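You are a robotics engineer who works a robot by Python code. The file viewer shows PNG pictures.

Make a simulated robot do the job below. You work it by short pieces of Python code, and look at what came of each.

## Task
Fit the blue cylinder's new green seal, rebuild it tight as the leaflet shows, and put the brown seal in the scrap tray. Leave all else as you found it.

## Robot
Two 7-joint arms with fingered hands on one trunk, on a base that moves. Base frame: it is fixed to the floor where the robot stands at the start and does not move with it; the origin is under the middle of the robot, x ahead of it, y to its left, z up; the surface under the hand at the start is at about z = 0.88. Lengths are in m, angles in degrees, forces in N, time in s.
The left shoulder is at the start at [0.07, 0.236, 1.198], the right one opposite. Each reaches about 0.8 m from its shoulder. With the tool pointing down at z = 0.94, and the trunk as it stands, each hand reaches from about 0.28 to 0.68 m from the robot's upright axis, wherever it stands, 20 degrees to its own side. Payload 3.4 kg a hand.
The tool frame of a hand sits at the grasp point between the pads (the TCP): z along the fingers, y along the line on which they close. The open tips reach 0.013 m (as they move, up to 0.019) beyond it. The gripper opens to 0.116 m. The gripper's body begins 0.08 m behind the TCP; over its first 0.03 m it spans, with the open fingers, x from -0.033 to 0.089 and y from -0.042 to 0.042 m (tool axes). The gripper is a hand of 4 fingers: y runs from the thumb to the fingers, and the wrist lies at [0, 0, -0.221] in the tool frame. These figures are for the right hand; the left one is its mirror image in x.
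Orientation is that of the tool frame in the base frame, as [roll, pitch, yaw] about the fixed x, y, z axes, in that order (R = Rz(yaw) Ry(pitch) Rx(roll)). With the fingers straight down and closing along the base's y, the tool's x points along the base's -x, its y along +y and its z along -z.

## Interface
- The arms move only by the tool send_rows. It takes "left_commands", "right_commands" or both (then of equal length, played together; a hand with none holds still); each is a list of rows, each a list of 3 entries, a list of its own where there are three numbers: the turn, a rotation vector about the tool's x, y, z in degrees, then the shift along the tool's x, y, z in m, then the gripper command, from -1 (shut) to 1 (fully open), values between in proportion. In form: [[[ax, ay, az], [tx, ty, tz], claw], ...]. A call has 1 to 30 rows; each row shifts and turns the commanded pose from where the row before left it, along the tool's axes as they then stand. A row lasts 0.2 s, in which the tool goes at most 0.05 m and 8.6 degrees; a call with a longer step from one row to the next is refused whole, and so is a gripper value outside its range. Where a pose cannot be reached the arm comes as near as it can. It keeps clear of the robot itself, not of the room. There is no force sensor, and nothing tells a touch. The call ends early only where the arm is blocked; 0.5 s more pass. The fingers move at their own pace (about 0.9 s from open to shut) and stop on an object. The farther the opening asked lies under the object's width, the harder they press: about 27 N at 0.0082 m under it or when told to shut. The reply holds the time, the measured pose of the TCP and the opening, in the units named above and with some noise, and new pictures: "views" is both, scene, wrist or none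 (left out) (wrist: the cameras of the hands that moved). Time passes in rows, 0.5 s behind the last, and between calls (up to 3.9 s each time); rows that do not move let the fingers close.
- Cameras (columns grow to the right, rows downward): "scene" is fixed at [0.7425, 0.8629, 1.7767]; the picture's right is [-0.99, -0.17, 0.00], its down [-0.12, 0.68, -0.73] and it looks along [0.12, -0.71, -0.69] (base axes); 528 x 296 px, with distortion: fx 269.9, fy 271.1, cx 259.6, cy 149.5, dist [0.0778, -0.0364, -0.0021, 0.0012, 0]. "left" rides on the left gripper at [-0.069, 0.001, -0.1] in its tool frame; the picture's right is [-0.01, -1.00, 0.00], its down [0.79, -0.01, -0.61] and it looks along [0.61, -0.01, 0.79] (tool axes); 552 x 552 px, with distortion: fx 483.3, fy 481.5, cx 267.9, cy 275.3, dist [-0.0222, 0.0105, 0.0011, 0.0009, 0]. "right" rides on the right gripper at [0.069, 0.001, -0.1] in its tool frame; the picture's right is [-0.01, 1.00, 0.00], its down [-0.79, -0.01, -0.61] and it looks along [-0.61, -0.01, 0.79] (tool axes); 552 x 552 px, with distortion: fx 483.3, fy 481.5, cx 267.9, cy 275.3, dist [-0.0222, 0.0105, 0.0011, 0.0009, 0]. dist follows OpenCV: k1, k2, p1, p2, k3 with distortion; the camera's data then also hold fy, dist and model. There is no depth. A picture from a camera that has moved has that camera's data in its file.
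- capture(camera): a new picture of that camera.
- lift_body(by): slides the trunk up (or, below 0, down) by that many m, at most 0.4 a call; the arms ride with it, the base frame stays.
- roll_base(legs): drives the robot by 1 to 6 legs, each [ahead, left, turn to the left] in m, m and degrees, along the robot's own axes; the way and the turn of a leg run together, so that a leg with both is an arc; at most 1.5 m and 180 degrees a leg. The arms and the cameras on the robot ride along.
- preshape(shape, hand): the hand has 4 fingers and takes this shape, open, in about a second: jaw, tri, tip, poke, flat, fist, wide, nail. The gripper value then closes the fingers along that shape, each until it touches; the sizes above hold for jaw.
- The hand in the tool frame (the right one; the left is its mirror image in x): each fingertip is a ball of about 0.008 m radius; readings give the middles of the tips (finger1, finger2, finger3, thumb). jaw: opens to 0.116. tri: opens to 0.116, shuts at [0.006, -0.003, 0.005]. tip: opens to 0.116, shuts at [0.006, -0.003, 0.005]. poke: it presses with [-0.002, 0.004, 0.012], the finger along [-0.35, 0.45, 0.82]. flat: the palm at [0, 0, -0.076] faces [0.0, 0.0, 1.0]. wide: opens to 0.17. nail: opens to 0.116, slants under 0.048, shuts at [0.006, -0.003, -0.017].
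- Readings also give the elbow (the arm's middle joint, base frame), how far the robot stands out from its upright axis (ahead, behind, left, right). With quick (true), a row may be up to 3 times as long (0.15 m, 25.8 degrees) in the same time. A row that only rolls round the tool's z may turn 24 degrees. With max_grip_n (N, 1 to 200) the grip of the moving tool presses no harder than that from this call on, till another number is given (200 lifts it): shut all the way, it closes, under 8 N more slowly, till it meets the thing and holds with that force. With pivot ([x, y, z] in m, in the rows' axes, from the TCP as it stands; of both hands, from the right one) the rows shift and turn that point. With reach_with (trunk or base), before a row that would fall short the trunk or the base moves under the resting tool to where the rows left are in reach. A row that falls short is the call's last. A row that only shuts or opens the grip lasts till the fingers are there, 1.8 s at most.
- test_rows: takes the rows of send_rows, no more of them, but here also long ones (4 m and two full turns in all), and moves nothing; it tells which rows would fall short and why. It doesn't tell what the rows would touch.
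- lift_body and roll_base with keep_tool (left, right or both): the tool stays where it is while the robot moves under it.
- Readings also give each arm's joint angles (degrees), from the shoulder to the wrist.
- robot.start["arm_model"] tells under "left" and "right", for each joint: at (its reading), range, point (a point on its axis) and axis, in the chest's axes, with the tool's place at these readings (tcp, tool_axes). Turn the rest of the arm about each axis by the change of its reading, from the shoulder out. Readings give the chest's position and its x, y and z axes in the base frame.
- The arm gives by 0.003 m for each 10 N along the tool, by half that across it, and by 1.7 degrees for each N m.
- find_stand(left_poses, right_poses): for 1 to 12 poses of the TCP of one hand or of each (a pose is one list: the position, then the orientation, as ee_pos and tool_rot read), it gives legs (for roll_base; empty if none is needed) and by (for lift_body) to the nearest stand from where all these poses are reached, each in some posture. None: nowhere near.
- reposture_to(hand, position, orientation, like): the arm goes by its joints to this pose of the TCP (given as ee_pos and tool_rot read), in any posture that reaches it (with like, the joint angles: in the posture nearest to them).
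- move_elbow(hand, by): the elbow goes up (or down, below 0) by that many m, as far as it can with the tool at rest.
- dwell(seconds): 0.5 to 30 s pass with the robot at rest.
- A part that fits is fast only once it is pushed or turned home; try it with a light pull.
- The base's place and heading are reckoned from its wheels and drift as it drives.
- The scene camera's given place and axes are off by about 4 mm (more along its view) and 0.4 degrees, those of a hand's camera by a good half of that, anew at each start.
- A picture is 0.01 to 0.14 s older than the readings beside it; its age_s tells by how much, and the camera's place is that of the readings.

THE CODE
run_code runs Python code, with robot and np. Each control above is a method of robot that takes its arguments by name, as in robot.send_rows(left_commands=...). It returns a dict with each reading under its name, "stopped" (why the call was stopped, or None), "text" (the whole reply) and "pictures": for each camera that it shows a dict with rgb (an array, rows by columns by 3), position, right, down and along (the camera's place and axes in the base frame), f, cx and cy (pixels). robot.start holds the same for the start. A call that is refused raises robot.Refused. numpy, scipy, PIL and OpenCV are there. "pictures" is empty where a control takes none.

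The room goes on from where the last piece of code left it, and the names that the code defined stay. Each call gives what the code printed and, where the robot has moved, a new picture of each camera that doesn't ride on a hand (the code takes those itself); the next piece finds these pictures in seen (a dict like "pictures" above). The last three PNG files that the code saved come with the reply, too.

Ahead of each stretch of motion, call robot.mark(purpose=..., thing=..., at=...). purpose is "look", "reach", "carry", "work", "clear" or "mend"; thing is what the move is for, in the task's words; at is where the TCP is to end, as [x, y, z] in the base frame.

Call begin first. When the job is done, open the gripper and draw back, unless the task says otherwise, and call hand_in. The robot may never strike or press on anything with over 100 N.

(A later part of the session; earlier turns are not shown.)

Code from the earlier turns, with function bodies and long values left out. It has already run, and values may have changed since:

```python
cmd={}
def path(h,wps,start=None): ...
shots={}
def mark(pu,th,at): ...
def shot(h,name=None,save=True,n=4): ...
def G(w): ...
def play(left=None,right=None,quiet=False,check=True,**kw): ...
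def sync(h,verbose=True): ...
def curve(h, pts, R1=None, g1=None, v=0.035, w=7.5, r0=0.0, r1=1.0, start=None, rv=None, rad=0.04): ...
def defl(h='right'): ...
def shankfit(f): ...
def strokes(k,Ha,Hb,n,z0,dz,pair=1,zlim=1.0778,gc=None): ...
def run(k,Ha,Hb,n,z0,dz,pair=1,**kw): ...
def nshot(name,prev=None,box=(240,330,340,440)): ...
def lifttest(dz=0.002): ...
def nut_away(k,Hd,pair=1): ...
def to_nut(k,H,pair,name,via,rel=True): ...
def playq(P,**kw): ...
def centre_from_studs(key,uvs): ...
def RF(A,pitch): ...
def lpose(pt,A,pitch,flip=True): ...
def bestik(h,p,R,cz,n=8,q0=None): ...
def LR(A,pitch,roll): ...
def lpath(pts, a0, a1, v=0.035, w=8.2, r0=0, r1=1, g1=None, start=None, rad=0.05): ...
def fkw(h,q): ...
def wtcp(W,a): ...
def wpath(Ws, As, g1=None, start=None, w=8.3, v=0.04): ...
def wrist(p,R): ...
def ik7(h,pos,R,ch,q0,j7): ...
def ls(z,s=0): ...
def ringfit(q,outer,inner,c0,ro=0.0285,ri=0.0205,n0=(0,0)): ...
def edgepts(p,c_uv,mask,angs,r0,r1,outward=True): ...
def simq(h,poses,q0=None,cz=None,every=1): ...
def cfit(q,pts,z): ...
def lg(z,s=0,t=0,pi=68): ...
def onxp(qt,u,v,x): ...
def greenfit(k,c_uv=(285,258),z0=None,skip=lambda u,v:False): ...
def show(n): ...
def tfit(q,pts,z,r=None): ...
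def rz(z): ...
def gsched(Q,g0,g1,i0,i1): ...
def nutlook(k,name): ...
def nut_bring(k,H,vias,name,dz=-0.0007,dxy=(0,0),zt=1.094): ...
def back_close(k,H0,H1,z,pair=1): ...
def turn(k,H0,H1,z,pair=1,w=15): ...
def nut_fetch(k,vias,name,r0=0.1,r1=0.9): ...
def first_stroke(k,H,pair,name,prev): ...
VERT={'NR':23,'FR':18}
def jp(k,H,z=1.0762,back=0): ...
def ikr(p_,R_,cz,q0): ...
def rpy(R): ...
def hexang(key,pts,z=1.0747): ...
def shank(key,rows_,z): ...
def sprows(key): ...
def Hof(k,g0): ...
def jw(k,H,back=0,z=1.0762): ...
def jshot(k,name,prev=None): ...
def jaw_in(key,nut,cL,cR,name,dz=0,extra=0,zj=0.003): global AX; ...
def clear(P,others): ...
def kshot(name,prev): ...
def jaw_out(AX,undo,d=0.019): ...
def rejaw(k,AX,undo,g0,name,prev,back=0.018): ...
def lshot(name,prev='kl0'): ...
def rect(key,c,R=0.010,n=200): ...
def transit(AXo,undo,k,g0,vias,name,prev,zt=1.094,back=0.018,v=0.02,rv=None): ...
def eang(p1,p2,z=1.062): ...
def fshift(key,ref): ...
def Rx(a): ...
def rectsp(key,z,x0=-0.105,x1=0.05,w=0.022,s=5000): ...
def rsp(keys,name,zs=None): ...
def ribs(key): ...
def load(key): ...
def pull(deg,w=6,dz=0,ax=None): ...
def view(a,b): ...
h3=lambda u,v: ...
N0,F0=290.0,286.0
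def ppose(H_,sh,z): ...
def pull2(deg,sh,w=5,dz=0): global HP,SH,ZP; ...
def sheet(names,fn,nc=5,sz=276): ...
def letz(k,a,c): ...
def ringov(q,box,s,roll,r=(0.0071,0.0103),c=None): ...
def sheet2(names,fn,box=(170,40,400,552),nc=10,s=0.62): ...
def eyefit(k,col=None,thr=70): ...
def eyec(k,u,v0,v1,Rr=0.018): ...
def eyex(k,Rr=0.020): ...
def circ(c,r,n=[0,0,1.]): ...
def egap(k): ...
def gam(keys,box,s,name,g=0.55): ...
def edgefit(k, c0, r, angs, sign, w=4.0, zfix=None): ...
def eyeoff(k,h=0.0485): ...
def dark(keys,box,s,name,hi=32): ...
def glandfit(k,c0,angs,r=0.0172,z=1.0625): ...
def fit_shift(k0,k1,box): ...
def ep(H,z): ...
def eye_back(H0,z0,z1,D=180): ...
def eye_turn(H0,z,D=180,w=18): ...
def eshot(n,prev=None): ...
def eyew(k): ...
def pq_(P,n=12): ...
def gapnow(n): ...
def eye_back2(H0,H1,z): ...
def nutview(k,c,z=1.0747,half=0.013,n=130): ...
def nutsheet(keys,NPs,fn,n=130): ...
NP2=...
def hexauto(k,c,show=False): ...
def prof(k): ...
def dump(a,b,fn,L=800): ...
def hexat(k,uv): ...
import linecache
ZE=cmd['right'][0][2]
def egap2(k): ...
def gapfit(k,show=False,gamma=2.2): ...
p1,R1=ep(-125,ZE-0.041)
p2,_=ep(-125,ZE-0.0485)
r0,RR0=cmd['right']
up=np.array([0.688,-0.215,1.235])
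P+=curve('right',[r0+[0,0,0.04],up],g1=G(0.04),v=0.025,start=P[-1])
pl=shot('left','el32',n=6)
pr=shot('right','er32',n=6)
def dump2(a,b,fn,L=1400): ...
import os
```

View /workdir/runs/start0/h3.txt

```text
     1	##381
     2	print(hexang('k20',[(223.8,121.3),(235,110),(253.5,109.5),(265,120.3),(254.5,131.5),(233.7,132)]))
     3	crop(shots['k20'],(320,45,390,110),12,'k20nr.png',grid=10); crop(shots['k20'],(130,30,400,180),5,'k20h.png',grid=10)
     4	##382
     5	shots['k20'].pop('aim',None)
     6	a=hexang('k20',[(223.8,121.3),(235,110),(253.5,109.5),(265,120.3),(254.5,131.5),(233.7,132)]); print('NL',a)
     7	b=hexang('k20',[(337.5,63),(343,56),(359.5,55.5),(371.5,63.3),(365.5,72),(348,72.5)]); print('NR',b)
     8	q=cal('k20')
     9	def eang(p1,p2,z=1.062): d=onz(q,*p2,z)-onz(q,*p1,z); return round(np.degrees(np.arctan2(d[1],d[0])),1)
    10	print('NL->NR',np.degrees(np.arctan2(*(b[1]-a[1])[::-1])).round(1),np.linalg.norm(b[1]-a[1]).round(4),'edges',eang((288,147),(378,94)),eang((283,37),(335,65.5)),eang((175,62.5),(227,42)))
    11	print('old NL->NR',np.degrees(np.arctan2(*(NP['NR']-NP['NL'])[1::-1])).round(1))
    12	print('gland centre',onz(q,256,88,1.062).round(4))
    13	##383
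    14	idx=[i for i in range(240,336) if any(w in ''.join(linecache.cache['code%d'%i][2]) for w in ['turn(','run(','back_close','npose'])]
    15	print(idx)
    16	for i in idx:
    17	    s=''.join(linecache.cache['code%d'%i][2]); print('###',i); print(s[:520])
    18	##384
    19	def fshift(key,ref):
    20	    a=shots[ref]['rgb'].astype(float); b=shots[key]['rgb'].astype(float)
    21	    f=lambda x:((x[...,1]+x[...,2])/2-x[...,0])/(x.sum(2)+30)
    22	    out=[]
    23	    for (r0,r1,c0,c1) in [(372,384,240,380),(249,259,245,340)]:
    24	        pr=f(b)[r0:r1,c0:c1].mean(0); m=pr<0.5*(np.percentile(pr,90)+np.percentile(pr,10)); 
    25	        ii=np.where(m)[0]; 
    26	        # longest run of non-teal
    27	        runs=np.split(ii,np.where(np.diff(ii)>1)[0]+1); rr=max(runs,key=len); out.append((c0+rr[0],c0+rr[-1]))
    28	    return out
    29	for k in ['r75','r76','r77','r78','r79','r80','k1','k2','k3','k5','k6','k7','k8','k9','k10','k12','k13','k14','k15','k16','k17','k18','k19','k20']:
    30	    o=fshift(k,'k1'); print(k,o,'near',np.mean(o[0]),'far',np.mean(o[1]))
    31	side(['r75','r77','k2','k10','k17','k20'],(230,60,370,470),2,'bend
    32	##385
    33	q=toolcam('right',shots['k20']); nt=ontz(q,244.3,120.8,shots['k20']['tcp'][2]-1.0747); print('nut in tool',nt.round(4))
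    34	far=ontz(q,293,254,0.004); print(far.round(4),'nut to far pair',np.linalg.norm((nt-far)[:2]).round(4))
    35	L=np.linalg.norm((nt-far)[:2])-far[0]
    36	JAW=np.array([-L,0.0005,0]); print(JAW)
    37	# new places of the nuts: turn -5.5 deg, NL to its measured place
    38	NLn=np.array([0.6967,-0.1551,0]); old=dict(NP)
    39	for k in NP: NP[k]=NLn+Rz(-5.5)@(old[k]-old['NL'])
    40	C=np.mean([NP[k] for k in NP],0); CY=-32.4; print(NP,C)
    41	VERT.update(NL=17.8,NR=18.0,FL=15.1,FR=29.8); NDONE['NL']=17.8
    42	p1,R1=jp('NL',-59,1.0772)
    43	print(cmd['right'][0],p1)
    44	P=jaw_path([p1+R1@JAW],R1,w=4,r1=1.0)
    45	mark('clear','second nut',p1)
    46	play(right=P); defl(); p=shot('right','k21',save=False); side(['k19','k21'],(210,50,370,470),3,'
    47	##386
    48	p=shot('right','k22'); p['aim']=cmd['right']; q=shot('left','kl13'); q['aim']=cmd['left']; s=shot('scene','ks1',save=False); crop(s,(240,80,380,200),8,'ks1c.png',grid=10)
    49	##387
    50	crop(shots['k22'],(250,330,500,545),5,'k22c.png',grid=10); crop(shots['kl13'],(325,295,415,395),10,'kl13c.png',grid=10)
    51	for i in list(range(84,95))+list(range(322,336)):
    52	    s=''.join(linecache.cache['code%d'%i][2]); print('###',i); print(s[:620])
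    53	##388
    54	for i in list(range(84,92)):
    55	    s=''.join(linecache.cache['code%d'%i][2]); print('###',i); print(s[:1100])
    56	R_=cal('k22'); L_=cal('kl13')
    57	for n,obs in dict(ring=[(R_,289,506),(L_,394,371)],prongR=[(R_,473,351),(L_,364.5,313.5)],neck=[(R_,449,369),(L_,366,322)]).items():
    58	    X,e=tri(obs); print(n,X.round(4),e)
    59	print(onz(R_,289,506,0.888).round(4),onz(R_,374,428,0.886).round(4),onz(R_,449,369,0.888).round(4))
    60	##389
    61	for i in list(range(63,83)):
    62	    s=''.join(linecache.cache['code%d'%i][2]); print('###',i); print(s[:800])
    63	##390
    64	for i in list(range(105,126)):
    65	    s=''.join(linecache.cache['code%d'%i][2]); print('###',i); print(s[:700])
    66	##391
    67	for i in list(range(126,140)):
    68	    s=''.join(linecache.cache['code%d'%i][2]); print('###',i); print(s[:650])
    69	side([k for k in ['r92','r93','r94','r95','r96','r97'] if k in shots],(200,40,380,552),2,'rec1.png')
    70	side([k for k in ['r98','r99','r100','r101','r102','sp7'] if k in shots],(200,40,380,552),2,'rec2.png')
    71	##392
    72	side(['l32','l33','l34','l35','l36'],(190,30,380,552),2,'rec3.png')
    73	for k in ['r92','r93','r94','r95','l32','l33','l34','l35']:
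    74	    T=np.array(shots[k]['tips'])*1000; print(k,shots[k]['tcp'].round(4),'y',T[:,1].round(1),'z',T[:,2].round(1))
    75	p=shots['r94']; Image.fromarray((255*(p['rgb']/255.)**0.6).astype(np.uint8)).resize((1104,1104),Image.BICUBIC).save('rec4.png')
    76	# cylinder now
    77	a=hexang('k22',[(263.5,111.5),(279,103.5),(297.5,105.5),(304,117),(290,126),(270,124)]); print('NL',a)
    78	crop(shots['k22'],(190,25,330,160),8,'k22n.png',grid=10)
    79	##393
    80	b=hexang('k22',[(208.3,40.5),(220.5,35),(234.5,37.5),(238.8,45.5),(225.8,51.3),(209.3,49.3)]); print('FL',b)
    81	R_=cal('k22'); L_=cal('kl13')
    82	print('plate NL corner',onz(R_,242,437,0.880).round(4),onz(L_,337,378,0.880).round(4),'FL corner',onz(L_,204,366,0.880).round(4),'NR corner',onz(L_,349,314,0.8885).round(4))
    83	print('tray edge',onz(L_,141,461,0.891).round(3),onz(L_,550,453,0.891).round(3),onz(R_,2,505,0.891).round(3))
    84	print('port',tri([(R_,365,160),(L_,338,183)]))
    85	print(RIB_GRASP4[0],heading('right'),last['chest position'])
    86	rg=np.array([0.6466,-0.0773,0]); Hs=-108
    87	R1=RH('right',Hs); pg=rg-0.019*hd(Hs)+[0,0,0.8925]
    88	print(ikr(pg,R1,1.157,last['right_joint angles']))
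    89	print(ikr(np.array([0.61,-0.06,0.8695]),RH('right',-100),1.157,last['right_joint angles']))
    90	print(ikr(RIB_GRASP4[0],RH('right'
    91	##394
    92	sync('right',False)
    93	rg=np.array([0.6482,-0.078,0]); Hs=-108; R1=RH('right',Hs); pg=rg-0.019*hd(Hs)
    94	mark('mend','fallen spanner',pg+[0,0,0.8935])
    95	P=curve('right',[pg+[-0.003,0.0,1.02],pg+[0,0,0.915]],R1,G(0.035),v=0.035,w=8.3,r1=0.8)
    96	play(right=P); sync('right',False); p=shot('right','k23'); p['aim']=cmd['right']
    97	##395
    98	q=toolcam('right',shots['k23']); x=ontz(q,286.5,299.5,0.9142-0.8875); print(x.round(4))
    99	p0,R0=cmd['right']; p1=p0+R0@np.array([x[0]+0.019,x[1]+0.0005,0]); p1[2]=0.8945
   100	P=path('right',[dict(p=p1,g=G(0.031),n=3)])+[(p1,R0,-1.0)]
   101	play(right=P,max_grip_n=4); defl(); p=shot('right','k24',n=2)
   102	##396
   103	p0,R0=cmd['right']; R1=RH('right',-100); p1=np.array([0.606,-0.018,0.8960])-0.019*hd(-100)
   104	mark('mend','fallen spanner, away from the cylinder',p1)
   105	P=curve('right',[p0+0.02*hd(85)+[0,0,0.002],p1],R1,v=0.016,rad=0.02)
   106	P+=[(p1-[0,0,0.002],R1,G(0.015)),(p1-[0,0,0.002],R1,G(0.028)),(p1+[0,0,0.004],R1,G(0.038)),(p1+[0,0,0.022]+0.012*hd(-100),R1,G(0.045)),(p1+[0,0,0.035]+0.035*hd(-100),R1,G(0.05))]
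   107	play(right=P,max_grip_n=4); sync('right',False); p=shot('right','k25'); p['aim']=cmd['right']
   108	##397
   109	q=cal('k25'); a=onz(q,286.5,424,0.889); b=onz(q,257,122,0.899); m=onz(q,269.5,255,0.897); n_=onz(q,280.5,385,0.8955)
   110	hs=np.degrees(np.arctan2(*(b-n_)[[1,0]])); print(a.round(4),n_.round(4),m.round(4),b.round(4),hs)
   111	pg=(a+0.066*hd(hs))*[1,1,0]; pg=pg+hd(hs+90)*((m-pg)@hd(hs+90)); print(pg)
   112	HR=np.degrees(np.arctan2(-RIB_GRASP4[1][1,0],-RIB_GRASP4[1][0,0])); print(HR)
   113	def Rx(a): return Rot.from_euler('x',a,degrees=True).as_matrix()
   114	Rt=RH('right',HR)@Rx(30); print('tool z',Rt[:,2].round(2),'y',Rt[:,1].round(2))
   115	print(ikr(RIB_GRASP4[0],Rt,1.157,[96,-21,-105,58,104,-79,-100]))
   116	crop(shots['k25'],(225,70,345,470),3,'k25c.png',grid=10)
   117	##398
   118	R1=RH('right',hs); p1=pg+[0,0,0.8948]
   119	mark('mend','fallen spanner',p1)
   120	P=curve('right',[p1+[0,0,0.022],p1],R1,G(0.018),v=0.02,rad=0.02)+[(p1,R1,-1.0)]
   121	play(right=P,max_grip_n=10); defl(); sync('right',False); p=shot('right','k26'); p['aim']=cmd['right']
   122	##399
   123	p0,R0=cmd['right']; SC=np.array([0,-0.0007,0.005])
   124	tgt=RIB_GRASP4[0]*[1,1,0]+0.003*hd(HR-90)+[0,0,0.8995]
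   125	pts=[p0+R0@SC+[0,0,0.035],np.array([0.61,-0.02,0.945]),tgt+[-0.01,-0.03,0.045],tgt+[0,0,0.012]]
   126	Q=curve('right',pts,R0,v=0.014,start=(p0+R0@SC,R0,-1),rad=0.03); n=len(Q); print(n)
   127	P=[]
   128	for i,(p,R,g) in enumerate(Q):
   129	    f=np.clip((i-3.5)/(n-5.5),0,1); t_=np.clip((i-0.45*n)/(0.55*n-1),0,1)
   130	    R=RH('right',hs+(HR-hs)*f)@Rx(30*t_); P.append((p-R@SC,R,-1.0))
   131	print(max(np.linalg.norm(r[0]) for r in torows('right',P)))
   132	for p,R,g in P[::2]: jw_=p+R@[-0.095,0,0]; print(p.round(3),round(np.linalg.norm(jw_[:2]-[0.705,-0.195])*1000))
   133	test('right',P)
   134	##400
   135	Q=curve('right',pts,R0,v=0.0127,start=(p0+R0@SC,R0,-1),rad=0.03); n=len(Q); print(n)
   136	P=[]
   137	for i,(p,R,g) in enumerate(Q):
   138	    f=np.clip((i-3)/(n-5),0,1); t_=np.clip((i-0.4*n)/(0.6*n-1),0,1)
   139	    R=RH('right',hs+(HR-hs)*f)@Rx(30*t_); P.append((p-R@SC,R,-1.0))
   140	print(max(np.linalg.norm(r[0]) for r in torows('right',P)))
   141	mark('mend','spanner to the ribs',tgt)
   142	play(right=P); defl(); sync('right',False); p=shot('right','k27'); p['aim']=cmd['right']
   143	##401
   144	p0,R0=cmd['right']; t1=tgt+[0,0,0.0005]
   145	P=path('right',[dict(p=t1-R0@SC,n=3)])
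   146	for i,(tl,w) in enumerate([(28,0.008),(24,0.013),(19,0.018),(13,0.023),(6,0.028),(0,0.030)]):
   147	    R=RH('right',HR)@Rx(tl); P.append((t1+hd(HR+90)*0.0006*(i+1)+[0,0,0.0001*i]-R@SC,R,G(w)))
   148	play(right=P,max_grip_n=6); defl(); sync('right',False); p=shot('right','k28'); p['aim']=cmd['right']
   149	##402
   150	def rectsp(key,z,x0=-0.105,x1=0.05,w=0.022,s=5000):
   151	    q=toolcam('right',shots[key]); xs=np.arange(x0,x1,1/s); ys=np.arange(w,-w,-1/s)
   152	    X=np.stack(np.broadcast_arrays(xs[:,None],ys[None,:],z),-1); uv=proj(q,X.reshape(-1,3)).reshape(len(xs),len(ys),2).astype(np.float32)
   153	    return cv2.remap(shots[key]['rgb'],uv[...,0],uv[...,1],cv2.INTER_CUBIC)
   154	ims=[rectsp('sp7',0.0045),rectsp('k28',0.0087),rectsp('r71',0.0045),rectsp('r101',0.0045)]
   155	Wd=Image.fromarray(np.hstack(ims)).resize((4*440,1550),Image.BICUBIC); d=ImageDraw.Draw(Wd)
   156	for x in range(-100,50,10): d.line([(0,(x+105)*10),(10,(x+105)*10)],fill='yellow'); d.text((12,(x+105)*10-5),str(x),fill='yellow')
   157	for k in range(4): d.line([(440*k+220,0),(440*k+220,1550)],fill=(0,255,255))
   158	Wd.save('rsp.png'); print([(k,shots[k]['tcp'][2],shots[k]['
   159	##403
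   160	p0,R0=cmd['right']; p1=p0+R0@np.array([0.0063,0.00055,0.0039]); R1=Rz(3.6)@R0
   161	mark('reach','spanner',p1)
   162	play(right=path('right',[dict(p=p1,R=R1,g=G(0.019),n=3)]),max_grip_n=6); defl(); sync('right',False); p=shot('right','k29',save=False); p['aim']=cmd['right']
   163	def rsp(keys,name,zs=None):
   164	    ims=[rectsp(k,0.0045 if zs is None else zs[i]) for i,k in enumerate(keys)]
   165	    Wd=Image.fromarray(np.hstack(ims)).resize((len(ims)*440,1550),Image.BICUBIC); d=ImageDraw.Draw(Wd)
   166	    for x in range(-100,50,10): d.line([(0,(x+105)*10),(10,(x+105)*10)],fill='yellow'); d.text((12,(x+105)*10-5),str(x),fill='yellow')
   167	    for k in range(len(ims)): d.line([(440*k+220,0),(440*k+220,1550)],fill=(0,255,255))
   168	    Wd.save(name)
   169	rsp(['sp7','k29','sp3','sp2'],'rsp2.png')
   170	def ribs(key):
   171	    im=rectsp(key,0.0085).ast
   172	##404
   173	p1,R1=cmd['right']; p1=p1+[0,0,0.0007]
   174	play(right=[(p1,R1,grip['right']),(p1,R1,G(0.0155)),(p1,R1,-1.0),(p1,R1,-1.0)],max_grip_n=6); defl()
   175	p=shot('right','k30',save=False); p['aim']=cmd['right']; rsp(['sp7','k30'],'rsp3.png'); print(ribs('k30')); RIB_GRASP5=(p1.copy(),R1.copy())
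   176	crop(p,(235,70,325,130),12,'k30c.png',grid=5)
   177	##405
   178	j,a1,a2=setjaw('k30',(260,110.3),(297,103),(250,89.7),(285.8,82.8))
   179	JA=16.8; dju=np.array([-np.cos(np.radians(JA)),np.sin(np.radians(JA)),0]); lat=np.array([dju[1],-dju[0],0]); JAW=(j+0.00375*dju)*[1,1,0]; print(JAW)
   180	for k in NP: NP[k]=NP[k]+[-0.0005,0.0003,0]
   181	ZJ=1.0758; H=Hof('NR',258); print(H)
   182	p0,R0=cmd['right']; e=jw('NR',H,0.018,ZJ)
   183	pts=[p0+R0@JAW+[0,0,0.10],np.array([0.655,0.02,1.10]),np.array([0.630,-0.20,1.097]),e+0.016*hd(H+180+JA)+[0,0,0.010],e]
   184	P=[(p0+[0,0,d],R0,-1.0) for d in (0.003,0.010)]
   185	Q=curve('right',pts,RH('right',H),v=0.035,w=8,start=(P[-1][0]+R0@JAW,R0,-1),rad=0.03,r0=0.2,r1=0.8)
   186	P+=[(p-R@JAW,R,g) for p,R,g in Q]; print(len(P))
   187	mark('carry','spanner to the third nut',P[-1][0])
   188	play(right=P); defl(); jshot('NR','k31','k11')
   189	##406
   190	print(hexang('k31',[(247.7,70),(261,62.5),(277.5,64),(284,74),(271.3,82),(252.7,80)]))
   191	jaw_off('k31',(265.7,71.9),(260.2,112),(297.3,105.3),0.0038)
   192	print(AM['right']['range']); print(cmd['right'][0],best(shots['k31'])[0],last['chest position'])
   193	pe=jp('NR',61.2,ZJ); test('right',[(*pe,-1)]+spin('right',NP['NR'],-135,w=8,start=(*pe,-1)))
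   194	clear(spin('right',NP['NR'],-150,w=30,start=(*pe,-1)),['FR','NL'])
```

View /workdir/runs/start0/h4.txt

```text
     1	##407
     2	jaw_in('k31',(265.7,71.9),(260.2,112),(297.3,105.3),'k32',zj=0.0038,extra=0.0004,dz=-0.0011); print(AX,NP['NR'],fshift('k32','k1'))
     3	q=shot('left','kl14',save=False); q['aim']=cmd['left']
     4	##408
     5	AX=np.array([0.6656,-0.2044,0]); KN=[33]
     6	def load(key):
     7	    o=fshift(key,'k1'); return round((np.mean(o[0])-N0)*110+(np.mean(o[1])-F0)*88),np.mean(o[0])-N0,np.mean(o[1])-F0
     8	N0,F0=290.0,286.0
     9	def pull(deg,w=6,dz=0,ax=None):
    10	    P=spin('right',AX if ax is None else ax,-deg,w=w,dz=dz); play(right=P,quiet=True)
    11	    key='k%d'%KN[0]; KN[0]+=1; p=shot('right',key,save=False,n=3); L=load(key); e=cmd['right'][1].T@(p['tcp']-cmd['right'][0])*1000
    12	    print(key,'H',round(heading('right'),1),'load',L,'arm',e.round(1)); return key,L[0]
    13	def view(a,b): 
    14	    side([a,b],(222,70,328,145),9,'a.png'); rsp([a,b],'b.png')
    15	mark('work','third nut: tighten with the spanner',jp('NR',-20,ZJ)[0])
    16	key,L=pull(35,w=7)
    17	whi
    18	##409
    19	k0_=key
    20	while heading('right')>-92:
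    21	    Lp=L; key,L=pull(9,w=4.5)
    22	    if L>2700 or L-Lp>600: break
    23	view(k0_,key); lshot('kl16','kl14'); clear([(*cmd['right'],-1)],['NL'])
    24	##410
    25	print(hexang('k39',[(245.3,97),(258,87.8),(276,88.5),(285,99.5),(273.5,109),(252.8,108.5)]),hexang('k41',[(242.8,96.5),(255.5,86.8),(273,87.2),(282.5,98),(271,108),(250.3,107.5)]))
    26	k0_=key; key,L=pull(4,w=2); view(k0_,key); lshot('kl17','kl14')
    27	##411
    28	NDONE['NR']=6.2; VERT['NR']=6.2; VERT['FL']=14.7; NP['NR']=np.array([0.666,-0.2038,0])
    29	P,Q=transit(AX+[0.0005,0.0008,0],8,'FL',135,[(0.665,-0.155),(0.70,-0.142)],'','')
    30	for p,R,g in Q: print((p+R@JAW).round(3),round(np.linalg.norm((p+R@JAW)[:2]-[0.705,-0.195])*1000))
    31	clear(Q[-3:]+[(*jp('FL',Hof('FL',135),ZJ),-1)],['NL'])
    32	test('right',P+Q)
    33	pe=jp('FL',-62,ZJ); S_=[(*pe,-1)]+spin('right',NP['FL'],-80,w=5,start=(*pe,-1)); test('right',S_)
    34	for cz in (1.157,1.22,1.28): print(cz,[ (H_,)+ikr(*jp('FL',H_,ZJ),cz,[113,12,-106,61,115,-91,11])[1:] for H_ in (-105,-110,-115,-120,-125,-130)])
    35	##412
    36	for i in range(0,62):
    37	    s=''.join(linecache.cache['code%d'%i][2])
    38	    if 'roll_base' in s or 'def uw' in s: print('###',i); print(s[:1300])
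    39	print(touw(np.array([0.2262,0.1476,0])),robot.start.get('stands out'),robot.start.get('robot x, y, heading'))
    40	for i in range(0,345):
    41	    s=''.join(linecache.cache['code%d'%i][2])
    42	    for l in s.split('\n'):
    43	        if 'lift_body' in l: print(i,l[:160])
    44	S0=robot.start['pictures']['scene']; Image.fromarray(S0['rgb']).resize((1584,888),Image.BICUBIC).save('start_scene.png')
    45	##413
    46	h3=lambda u,v:((u+0.5)/3-0.5,(v+0.5)/3-0.5)
    47	print('table front edge',[touw(onz(S0,*h3(u,v),0.8785)).round(3) for u,v in ((1143,338),(1000,610),(866,872))])
    48	for z in (0.10,0.15,0.2,0.25): print(z,'base front',[onz(S0,*h3(u,v),z).round(3) for u,v in ((1096,720),(1100,780),(1112,850))],'top', [onz(S0,*h3(u,v),z).round(3) for u,v in ((1115,690),(1140,800),(1388,860))])
    49	print('leg/lower shelf',[touw(onz(S0,*h3(u,v),z)).round(3) for u,v,z in ((1028,618,0.0),(1028,618,0.1))])
    50	s=shot('scene','ks2',save=False); crop(s,(280,170,440,296),7,'ks2c.png',grid=20)
    51	##414
    52	mark('clear','third nut',P[-1][0])
    53	mark('reach','fourth nut, with the spanner',Q[-1][0])
    54	Qa=Q[:6]; pl,Rl,g=Qa[-1]; Qa[-1]=(np.r_[pl[:2],1.094],Rl,g)
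    55	play(right=P+Qa); defl(); p=shot('right','k43',save=False,n=2); p['aim']=cmd['right']; q=shot('left','kl18',save=False); q['aim']=cmd['left']
    56	rsp(['k32','k43'],'b.png')
    57	ok=last['right_grip_width']>0.006; print(ok)
    58	if ok:
    59	    r=rd(robot.roll_base(legs=[[0.02,0.10,0]],keep_tool='both')); print(r['text'])
    60	    sync('right'); sync('left'); p=shot('right','k44',save=False,n=2); p['aim']=cmd['right']; lshot('kl19','kl18'); side(['k43','k44'],(130,20,420,552),2,'a.png')
    61	##415
    62	sync('right',False); p=shot('right','k44'); p['aim']=cmd['right']; q=shot('left','kl19'); q['aim']=cmd['left']; lshot('kl19','kl14'); s=shot('scene','ks3',save=False); crop(s,(270,90,370,180),10,'ks3c.png',grid=10)
    63	##416
    64	R_=cal('k44'); L_=cal('kl19')
    65	rg,e=tri([(R_,419.5,386),(L_,371.5,332.5)]); print('ring',rg.round(4),e, onz(R_,419.5,386,0.8875).round(4))
    66	a=onz(R_,436,377,0.884); b=onz(R_,474,351,0.884); print(a.round(4),b.round(4),np.degrees(np.arctan2(*(b-a)[[1,0]])))
    67	jl=onz(L_,361,297,0.884); rl=onz(L_,371.5,332.5,0.8875); print(jl.round(4),rl.round(4),np.degrees(np.arctan2(*(jl-rl)[[1,0]])))
    68	for k in ['k30','k32','k37','k39','k40','k41','k42','k2','k10','k17','k18']:
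    69	    T=np.array(shots[k]['tips'])*1000; print(k,'y',T[:,1].round(1),'z',T[:,2].round(1))
    70	crop(shots['kl19'],(325,280,405,360),12,'kl19c.png',grid=10)
    71	side(['k32','k39','k41','k42','k17'],(255,325,350,425),4,'near.png')
    72	##417
    73	for k in ['r99','r101','r71','sp7','k29','k30']:
    74	    T=np.array(shots[k]['tips'])*1000; print(k,'y',T[:,1].round(1),'z',T[:,2].round(1),fshift(k,'k1'))
    75	side(['r99','r101','k30'],(235,215,350,425),5,'near2.png')
    76	hs=-119; rg=np.array([0.6143,-0.172,0]); cor=np.array([0.6065,-0.2375,0])
    77	print('corner along',((cor-rg)@hd(hs)).round(4),'lateral',((cor-rg)@hd(hs+90)).round(4))
    78	for d in (0.078,0.10): print(ikr(rg+d*hd(hs)+[0,0,0.87],RH('right',hs),1.157,last['right_joint angles']))
    79	##418
    80	g0=rg+0.088*hd(hs)
    81	mark('mend','fallen spanner',g0+[0,0,0.8695])
    82	rd(robot.preshape(shape='nail',hand='right')); grip['right']=1.0; sync('right',False)
    83	P=curve('right',[[0.59,-0.10,1.09],g0+[-0.025,0.015,1.02],g0+[-0.004,0.002,0.95],g0+[0,0,0.897]],RH('right',hs),G(0.024),v=0.035,r1=0.6,rad=0.05)
    84	for p,R,g in P: print(p.round(3),round(np.linalg.norm(p[:2]-[0.705,-0.195])*1000),round((g+1)*58))
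    85	test('right',P)
    86	##419
    87	play(right=P); sync('right',False); p=shot('right','k45'); p['aim']=cmd['right']
    88	##420
    89	q=toolcam('right',shots['k45']); zt=0.8968-0.8838
    90	X=np.array([ontz(q,u,v,zt) for u,v in ((260.5,236),(265,325),(274,470),(277.5,540))])*1000; c=np.polyfit(X[:,0],X[:,1],1); print(X.round(1),c[1],np.degrees(c[0]))
    91	print('E top',ontz(q,265,320,zt).round(4),'G bottom',ontz(q,275,479,zt).round(4))
    92	print('plate edge',[ontz(q,u,v,0.8968-0.8885).round(4) for u,v in ((166,484),(100,478),(20,470))],ontz(q,186,495,0.0175).round(4))
    93	q2=toolcam('right',shots['r92']); z2=0.8706-0.8838
    94	X2=np.array([ontz(q2,u,v,z2) for u,v in ((288,146),(286,230),(286,380),(283,540))])*1000; c2=np.polyfit(X2[:,0],X2[:,1],1); print(c2[1],np.degrees(c2[0]),'E',ontz(q2,286,226,z2).round(4),'G',ontz(q2,286,384,z2).round(4))
    95	##421
    96	p0,R0=cmd['right']; p1=p0+R0@np.array([0.0075,0.0054,0]); R1=Rz(3.3)@R0
    97	P=path('right',[dict(p=[p1[0],p1[1],0.886],R=R1,n=2),dict(p=[p1[0],p1[1],0.875],n=1),dict(p=[p1[0],p1[1],0.8690],n=2)])
    98	play(right=P,quiet=True); defl(); p=shot('right','k46',save=False,n=2)
    99	pz=np.array([p1[0],p1[1],0.8697])
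   100	play(right=[(pz,R1,grip['right'])]+[(pz,R1,-1.0)]*3,max_grip_n=6); defl(); p=shot('right','k47',save=False,n=2)
   101	side(['k46','k47','r93'],(150,40,420,552),2,'a.png')
   102	##422
   103	p0,R0=cmd['right']; HB=-108.6; RMID=RIB_GRASP4[0]*[1,1,0]+0.0033*hd(70); RB=RMID+0.009*hd(HB)
   104	P=[(p0+[0,0,d],R0,-1.0) for d in (0.0015,0.003,0.005,0.009,0.016,0.024)]
   105	P2=curve('right',[uw(0.565,0.0,0.902),RB+0.02*hd(HB)+[0,0,0.903],RB+[0,0,0.892]],RH('right',HB),v=0.03,r0=0.05,r1=0.5,start=P[-1],rad=0.04)
   106	print(len(P2),touw(p0).round(3))
   107	play(right=P); tips(); p=shot('right','k48',n=1,save=False)
   108	Ty=np.abs(np.array(last['right_fingertips'])[:,1])
   109	if Ty.min()>0.008:
   110	    mark('mend','spanner to the ribs',RB+[0,0,0.886]); play(right=P2); tips(); sync('right',False); p=shot('right','k49',n=2); p['aim']=cmd['right']
   111	else: crop(p,(150,40,420,552),2,'a.png')
   112	##423
   113	p0,R0=cmd['right']; pl=np.array([p0[0],p0[1],0.8862]); p2=p0+R0@np.array([0.019,0,0])
   114	P=[(pl+[0,0,0.002],R0,-1.0),(pl,R0,-1.0),(pl,R0,G(0.012)),(pl,R0,G(0.024)),(pl+[0,0,0.01],R0,G(0.032))]+path('right',[dict(p=[p2[0],p2[1],0.918],g=G(0.05),n=2)],start=(pl+[0,0,0.01],R0,G(0.032)))
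   115	play(right=P,quiet=True)
   116	rd(robot.preshape(shape='tri',hand='right')); grip['right']=1.0; sync('right',False)
   117	mark('reach','spanner',[p2[0],p2[1],0.9015])
   118	play(right=path('right',[dict(p=[p2[0],p2[1],0.913],g=G(0.05),n=2),dict(p=[p2[0],p2[1],0.9025],g=G(0.024),n=3)])); sync('right',False); defl()
   119	p=shot('right','k50',save=False); p['aim']=cmd['right']; rsp(['k30','k50'],'rsp4.png'); print(ribs('k50'))
   120	##424
   121	p0,R1=cmd['right']; p1=p0+R1@np.array([0.0015,-0.0006,0.0003]); GS=G(0.008)
   122	play(right=[(p1,R1,G(0.019)),(p1,R1,G(0.019)),(p1,R1,G(0.0155)),(p1,R1,GS),(p1,R1,GS)],max_grip_n=6); defl()
   123	p=shot('right','k51',save=False); p['aim']=cmd['right']; rsp(['k30','k51'],'rsp5.png'); print(ribs('k51'),fshift('k51','k1'))
   124	crop(p,(235,70,325,130),12,'k51c.png',grid=5)
   125	##425
   126	p0,R1=cmd['right']; p1=p0-[0,0,0.0008]
   127	mark('mend','spanner',p1)
   128	play(right=[(p0,R1,G(0.013)),(p0,R1,G(0.019)),(p1,R1,G(0.019)),(p1,R1,G(0.019)),(p1,R1,G(0.0155)),(p1,R1,GS),(p1,R1,GS)],max_grip_n=6); defl()
   129	p=shot('right','k52',save=False); p['aim']=cmd['right']; rsp(['k30','k52'],'rsp6.png'); print(ribs('k52'),fshift('k52','k1'))
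   130	crop(p,(235,70,325,130),12,'k52c.png',grid=5)
   131	##426
   132	j,a1,a2=setjaw('k52',(259.5,108.3),(297,102.3),(250.3,88),(285.5,82.3))
   133	JA=16.2; dju=np.array([-np.cos(np.radians(JA)),np.sin(np.radians(JA)),0]); lat=np.array([dju[1],-dju[0],0]); JAW=(j+0.00375*dju)*[1,1,0]; print(JAW)
   134	p0,R0=cmd['right']; H=Hof('FL',135); print(H); NP['FL']=np.array([0.7447,-0.1850,0])
   135	mark('carry','spanner to the fourth nut',jp('FL',H,ZJ,0.018)[0])
   136	play(right=[(p0+[0,0,d],R0,GS) for d in (0.003,0.010,0.022)],quiet=True); defl()
   137	assert last['right_grip_width']>0.006
   138	r=rd(robot.lift_body(by=0.13)); print(r['stopped'],r['chest position']); sync('right',False); sync('left',False)
   139	p0,R0=cmd['right']; e=jw('FL',H,0.018,ZJ)
   140	pts=[np.array([0.665,0.02,1.095]),np.array([0.70,-0.125
   141	##427
   142	print(hexang('k53',[(243.8,64.8),(257.5,57.5),(273.7,59.5),(280,69.3),(267.3,77),(248.7,74.7)]))
   143	pe=jp('FL',-61.5,ZJ); S_=[(*pe,GS)]+[(*jp('FL',H_,ZJ),GS) for H_ in range(-70,-132,-4)]; test('right',S_)
   144	jaw_in('k53',(261.7,66.9),(259.3,109.7),(295,103.3),'k54',zj=0.0035,extra=0.0003,dz=-0.0004); print(AX,NP['FL'],fshift('k54','k1'))
   145	##428
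   146	AX=np.array([0.7454,-0.1862,0]); KN=[55]; N0,F0=290.0,286.0
   147	p0,R0=cmd['right']; JW=R0.T@((AX-p0)*[1,1,0]); ZP=p0[2]; HP=heading('right'); SH=0.0; print(JW)
   148	def ppose(H_,sh,z): R=RH('right',H_); return (AX-R@JW+R@np.array([0,sh,0]))*[1,1,0]+[0,0,z],R
   149	def pull2(deg,sh,w=5,dz=0):
   150	    global HP,SH,ZP
   151	    n=max(1,int(np.ceil(abs(deg)/w)))
   152	    P=[(*ppose(HP-deg*(i+1)/n,SH+(sh-SH)*(i+1)/n,ZP+dz*(i+1)/n),GS) for i in range(n)]
   153	    play(right=P,quiet=True); HP-=deg; SH=sh; ZP+=dz
   154	    key='k%d'%KN[0]; KN[0]+=1; p=shot('right',key,save=False,n=3); L=load(key); e=cmd['right'][1].T@(p['tcp']-cmd['right'][0])*1000
   155	    print(key,'H',round(HP,1),'sh',round(SH*1000,1),'load',L,'arm',e.round(1),'tips z',[roun
   156	##429
   157	print(hexang('k55',[(241.5,95),(254,85.5),(271.5,86),(281,96.5),(270,106.5),(249.7,106)]))
   158	play(right=[(*cmd['right'],GS)]*2,max_grip_n=2,quiet=True); defl()
   159	p=shot('right','k56',save=False,n=3); KN=[57]; print(load('k56'),fshift('k55','k1'),fshift('k56','k1')); view('k55','k56'); lshot('kl21','kl20')
   160	##430
   161	mark('clear','fourth nut',ppose(-65,0,ZP)[0])
   162	key,L=pull2(-5.5,0.0003,w=1.4,dz=-0.0005); print(fshift(key,'k1')); view('k56',key)
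   163	##431
   164	P=[(*ppose(HP+d,0.0002,ZP),GS) for d in (0.5,1.0)]; play(right=P,quiet=True,max_grip_n=2); HP+=1.0; SH=0.0002
   165	play(right=[(*cmd['right'],GS)],quiet=True,max_grip_n=5)
   166	k0_=key; key,L=pull2(-2.2,0.0,w=1.1); print(fshift(key,'k1')); view('k54',key)
   167	##432
   168	import linecache, inspect, time
   169	print(time.strftime('%H:%M:%S', time.gmtime()))
   170	for n in ['shot','toolcam','cal','proj','crop','tri','onz','path','curve','play','playq','test','sync','RH','LR','ppose','jp','jaw_out','tips','mark','G','hd','spin']:
   171	    try:
   172	        print(inspect.getsource(globals()[n]))
   173	    except Exception as e:
   174	        print(n,'??',e)
   175	##433
   176	pl=shot('left','ml0',n=8); pl['aim']=cmd['left']
   177	pr=shot('right','mr0',n=8); pr['aim']=cmd['right']
   178	ps=shot('scene','ms0',n=10,save=False)
   179	crop(ps,(200,40,330,140),8,'ms0c.png',rot=180)
   180	print(meas('right')[0], cmd['right'][0], heading('right') if 'heading' in globals() else None); tips('right')
   181	print(last['right_gripper_opening'] if 'right_gripper_opening' in last else [k for k in last])
   182	##434
   183	crop(pl,(225,265,400,405),6,'a.png',grid=10)
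   184	crop(pr,(225,50,335,150),8,'b.png',grid=10)
   185	crop(pr,(235,470,345,552),8,'c.png',grid=10)
   186	print(inspect.getsource(best)); print(inspect.getsource(seg)); print(inspect.getsource(upright))
   187	print(NP, C, CY, JAW, JW, JA, dju)
   188	print(last['left_joint angles'], last['right_joint angles'], last['chest position'])
   189	##435
   190	L=cal('ml0'); Rr=cal('mr0')
   191	ring,e=tri([(L,373,378),(Rr,290.5,568)]); print('ring top',ring,e)
   192	tl,e=tri([(L,240,286),(Rr,248,73)]); print('left tip',tl,e)
   193	tr,e=tri([(L,249,281.5),(Rr,288,63)]); print('right tip',tr,e)
   194	print('nut top by z', onz(Rr,274,92.5,1.0747), proj(L,NP['FL']+[0,0,1.0747]), proj(L,NP['FL']+[0,0,1.062]))
   195	t,R=best(shots['mr0'])
   196	print('ring in tool',R.T@(ring-t)); print('tips in tool',R.T@(tl-t),R.T@(tr-t))
   197	print([proj(L,t+R@np.array(x))[0].round(1) for x in last['right_fingertips']])
   198	j=(tl+tr)/2; d=j-ring; print(np.linalg.norm(d),np.degrees(np.arctan2(d[1],d[0])),np.degrees(np.arcsin(d[2]/np.linalg.norm(d))))
   199	for k in ['k58','k57','k56']:
   200	    if k in shots: print(k, shots[
   201	##436
   202	print(list(shots.keys()))
   203	import os
   204	print(sorted(os.listdir('.'),key=os.path.getmtime)[-5:])
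   205	for k,p in shots.items():
   206	    if p.get('hand')=='left':
   207	        tp=np.array(p['tips'])
   208	        if tp[:,2].mean()<-0.005: print(k,p['tcp'],tp.round(4).tolist())
   209	##437
   210	ims=[shots[k]['rgb'] for k in ['l30','l32','l33','l34']]
   211	Image.fromarray(np.vstack([np.hstack(ims[:2]),np.hstack(ims[2:])])).save('a.png')
   212	ks=sorted([k for k in linecache.cache if k.startswith('code')],key=lambda s:int(s[4:]) if s[4:].isdigit() else 0)
   213	for k in ks:
   214	    s=''.join(linecache.cache[k][2])
   215	    if any(("'%s'"%n) in s and 'shot(' in s for n in ['l29','l30','l31','l32','l33','l34','l35','l36','l37']): print('#####',k); print(s)
   216	print(SP_HOME)
   217	##438
   218	from PIL import ImageDraw
   219	def sheet(names,fn,nc=5,sz=276):
   220	    nr=int(np.ceil(len(names)/nc)); W=Image.new('RGB',(nc*sz,nr*sz))
   221	    for i,k in enumerate(names):
   222	        im=Image.fromarray(shots[k]['rgb']).resize((sz,sz),Image.LANCZOS); d=ImageDraw.Draw(im); d.rectangle([0,0,150,12],fill='black'); d.text((2,1),k+' z%.3f'%shots[k]['tcp'][2],fill='yellow'); W.paste(im,((i%nc)*sz,(i//nc)*sz))
   223	    W.save(fn)
   224	al=list(shots.keys()); i0=al.index('sp1')
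   225	names=[k for k in al[i0:] if 'tcp' in shots[k]]
   226	sheet(names[:25],'a.png'); sheet(names[25:50],'b.png'); sheet(names[50:75],'c.png')
   227	##439
   228	for k in ks:
   229	    n=int(k[4:]) if k[4:].isdigit() else 0
   230	    if 10<=n<=62:
   231	        s=''.join(linecache.cache[k][2])
   232	        if 'play(' in s or 'eye_' in s or 'reposture' in s or 'lift_body' in s: print('#####',k); print(s.strip())
   233	##440
   234	for k in ks:
   235	    n=int(k[4:]) if k[4:].isdigit() else 0
   236	    if 15<=n<=45:
   237	        s=''.join(linecache.cache[k][2])
   238	        if 'play(' in s or 'eye_' in s or 'reposture' in s or 'lift_body' in s: print('#####',k); print(s.strip()[:1500])
   239	sheet(['r12','r15','r17','r19','r21','l3','l4','l5','l7','l9','l13','l17','r31','r35','l20','r36','r39','eye_placed','l21','l22'],'a.png')
```

```python
sheet(['sp2','sp3','sp4','k25','k26','k27','k28','k45','k47','k48','k49','k52'],'a.png',nc=4,sz=460)
al=list(shots.keys()); i0=al.index('ml0'); print(al[i0-5:i0+30])
names=[k for k in al[i0:al.index('er0')] if 'tcp' in shots[k]]
sheet(names[:16],'b.png',nc=4,sz=460)
for k in ['sp3','k26','k27','k47','k48','k49']: print(k,(np.array(shots[k]['tips'])*1000).round(1).tolist())
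```

```text
['k55', 'k56', 'kl21', 'k57', 'k58', 'ml0', 'mr0', 'ms0', 'ml1', 'mr1', 'ml2', 'mr2', 'ml3', 'mr3', 'ml4', 'mr4', 'ml5', 'ms1', 'mr5', 'el0', 'er0', 'el1', 'er1', 'el2', 'er2', 'el3', 'er3', 'el4', 'er4', 'er5', 'er6', 'el6', 'er7', 'el7', 'er8']
sp3 [[18.7, 5.9, 1.3], [-19.4, 5.6, 2.3], [-18.8, -6.2, 1.9], [18.0, -7.1, 2.8]]
k26 [[18.3, 6.9, 4.0], [-19.3, 6.6, 4.1], [-19.4, -8.6, 4.3], [18.4, -8.4, 4.0]]
k27 [[18.3, 6.9, 4.0], [-19.3, 6.6, 4.1], [-19.4, -8.6, 4.3], [17.8, -8.2, 4.0]]
k47 [[18.6, 11.6, -17.9], [-18.1, 11.3, -17.8], [-19.1, -11.9, -18.4], [19.5, -11.8, -17.4]]
k48 [[19.6, 9.9, -18.7], [-18.7, 9.6, -17.3], [-19.6, -9.9, -18.1], [18.9, -10.3, -17.8]]
k49 [[18.9, 9.5, -19.0], [-18.7, 9.6, -17.3], [-19.6, -9.9, -18.1], [18.9, -10.3, -17.8]]
at 1418 s; pictures: a.png, b.png
```

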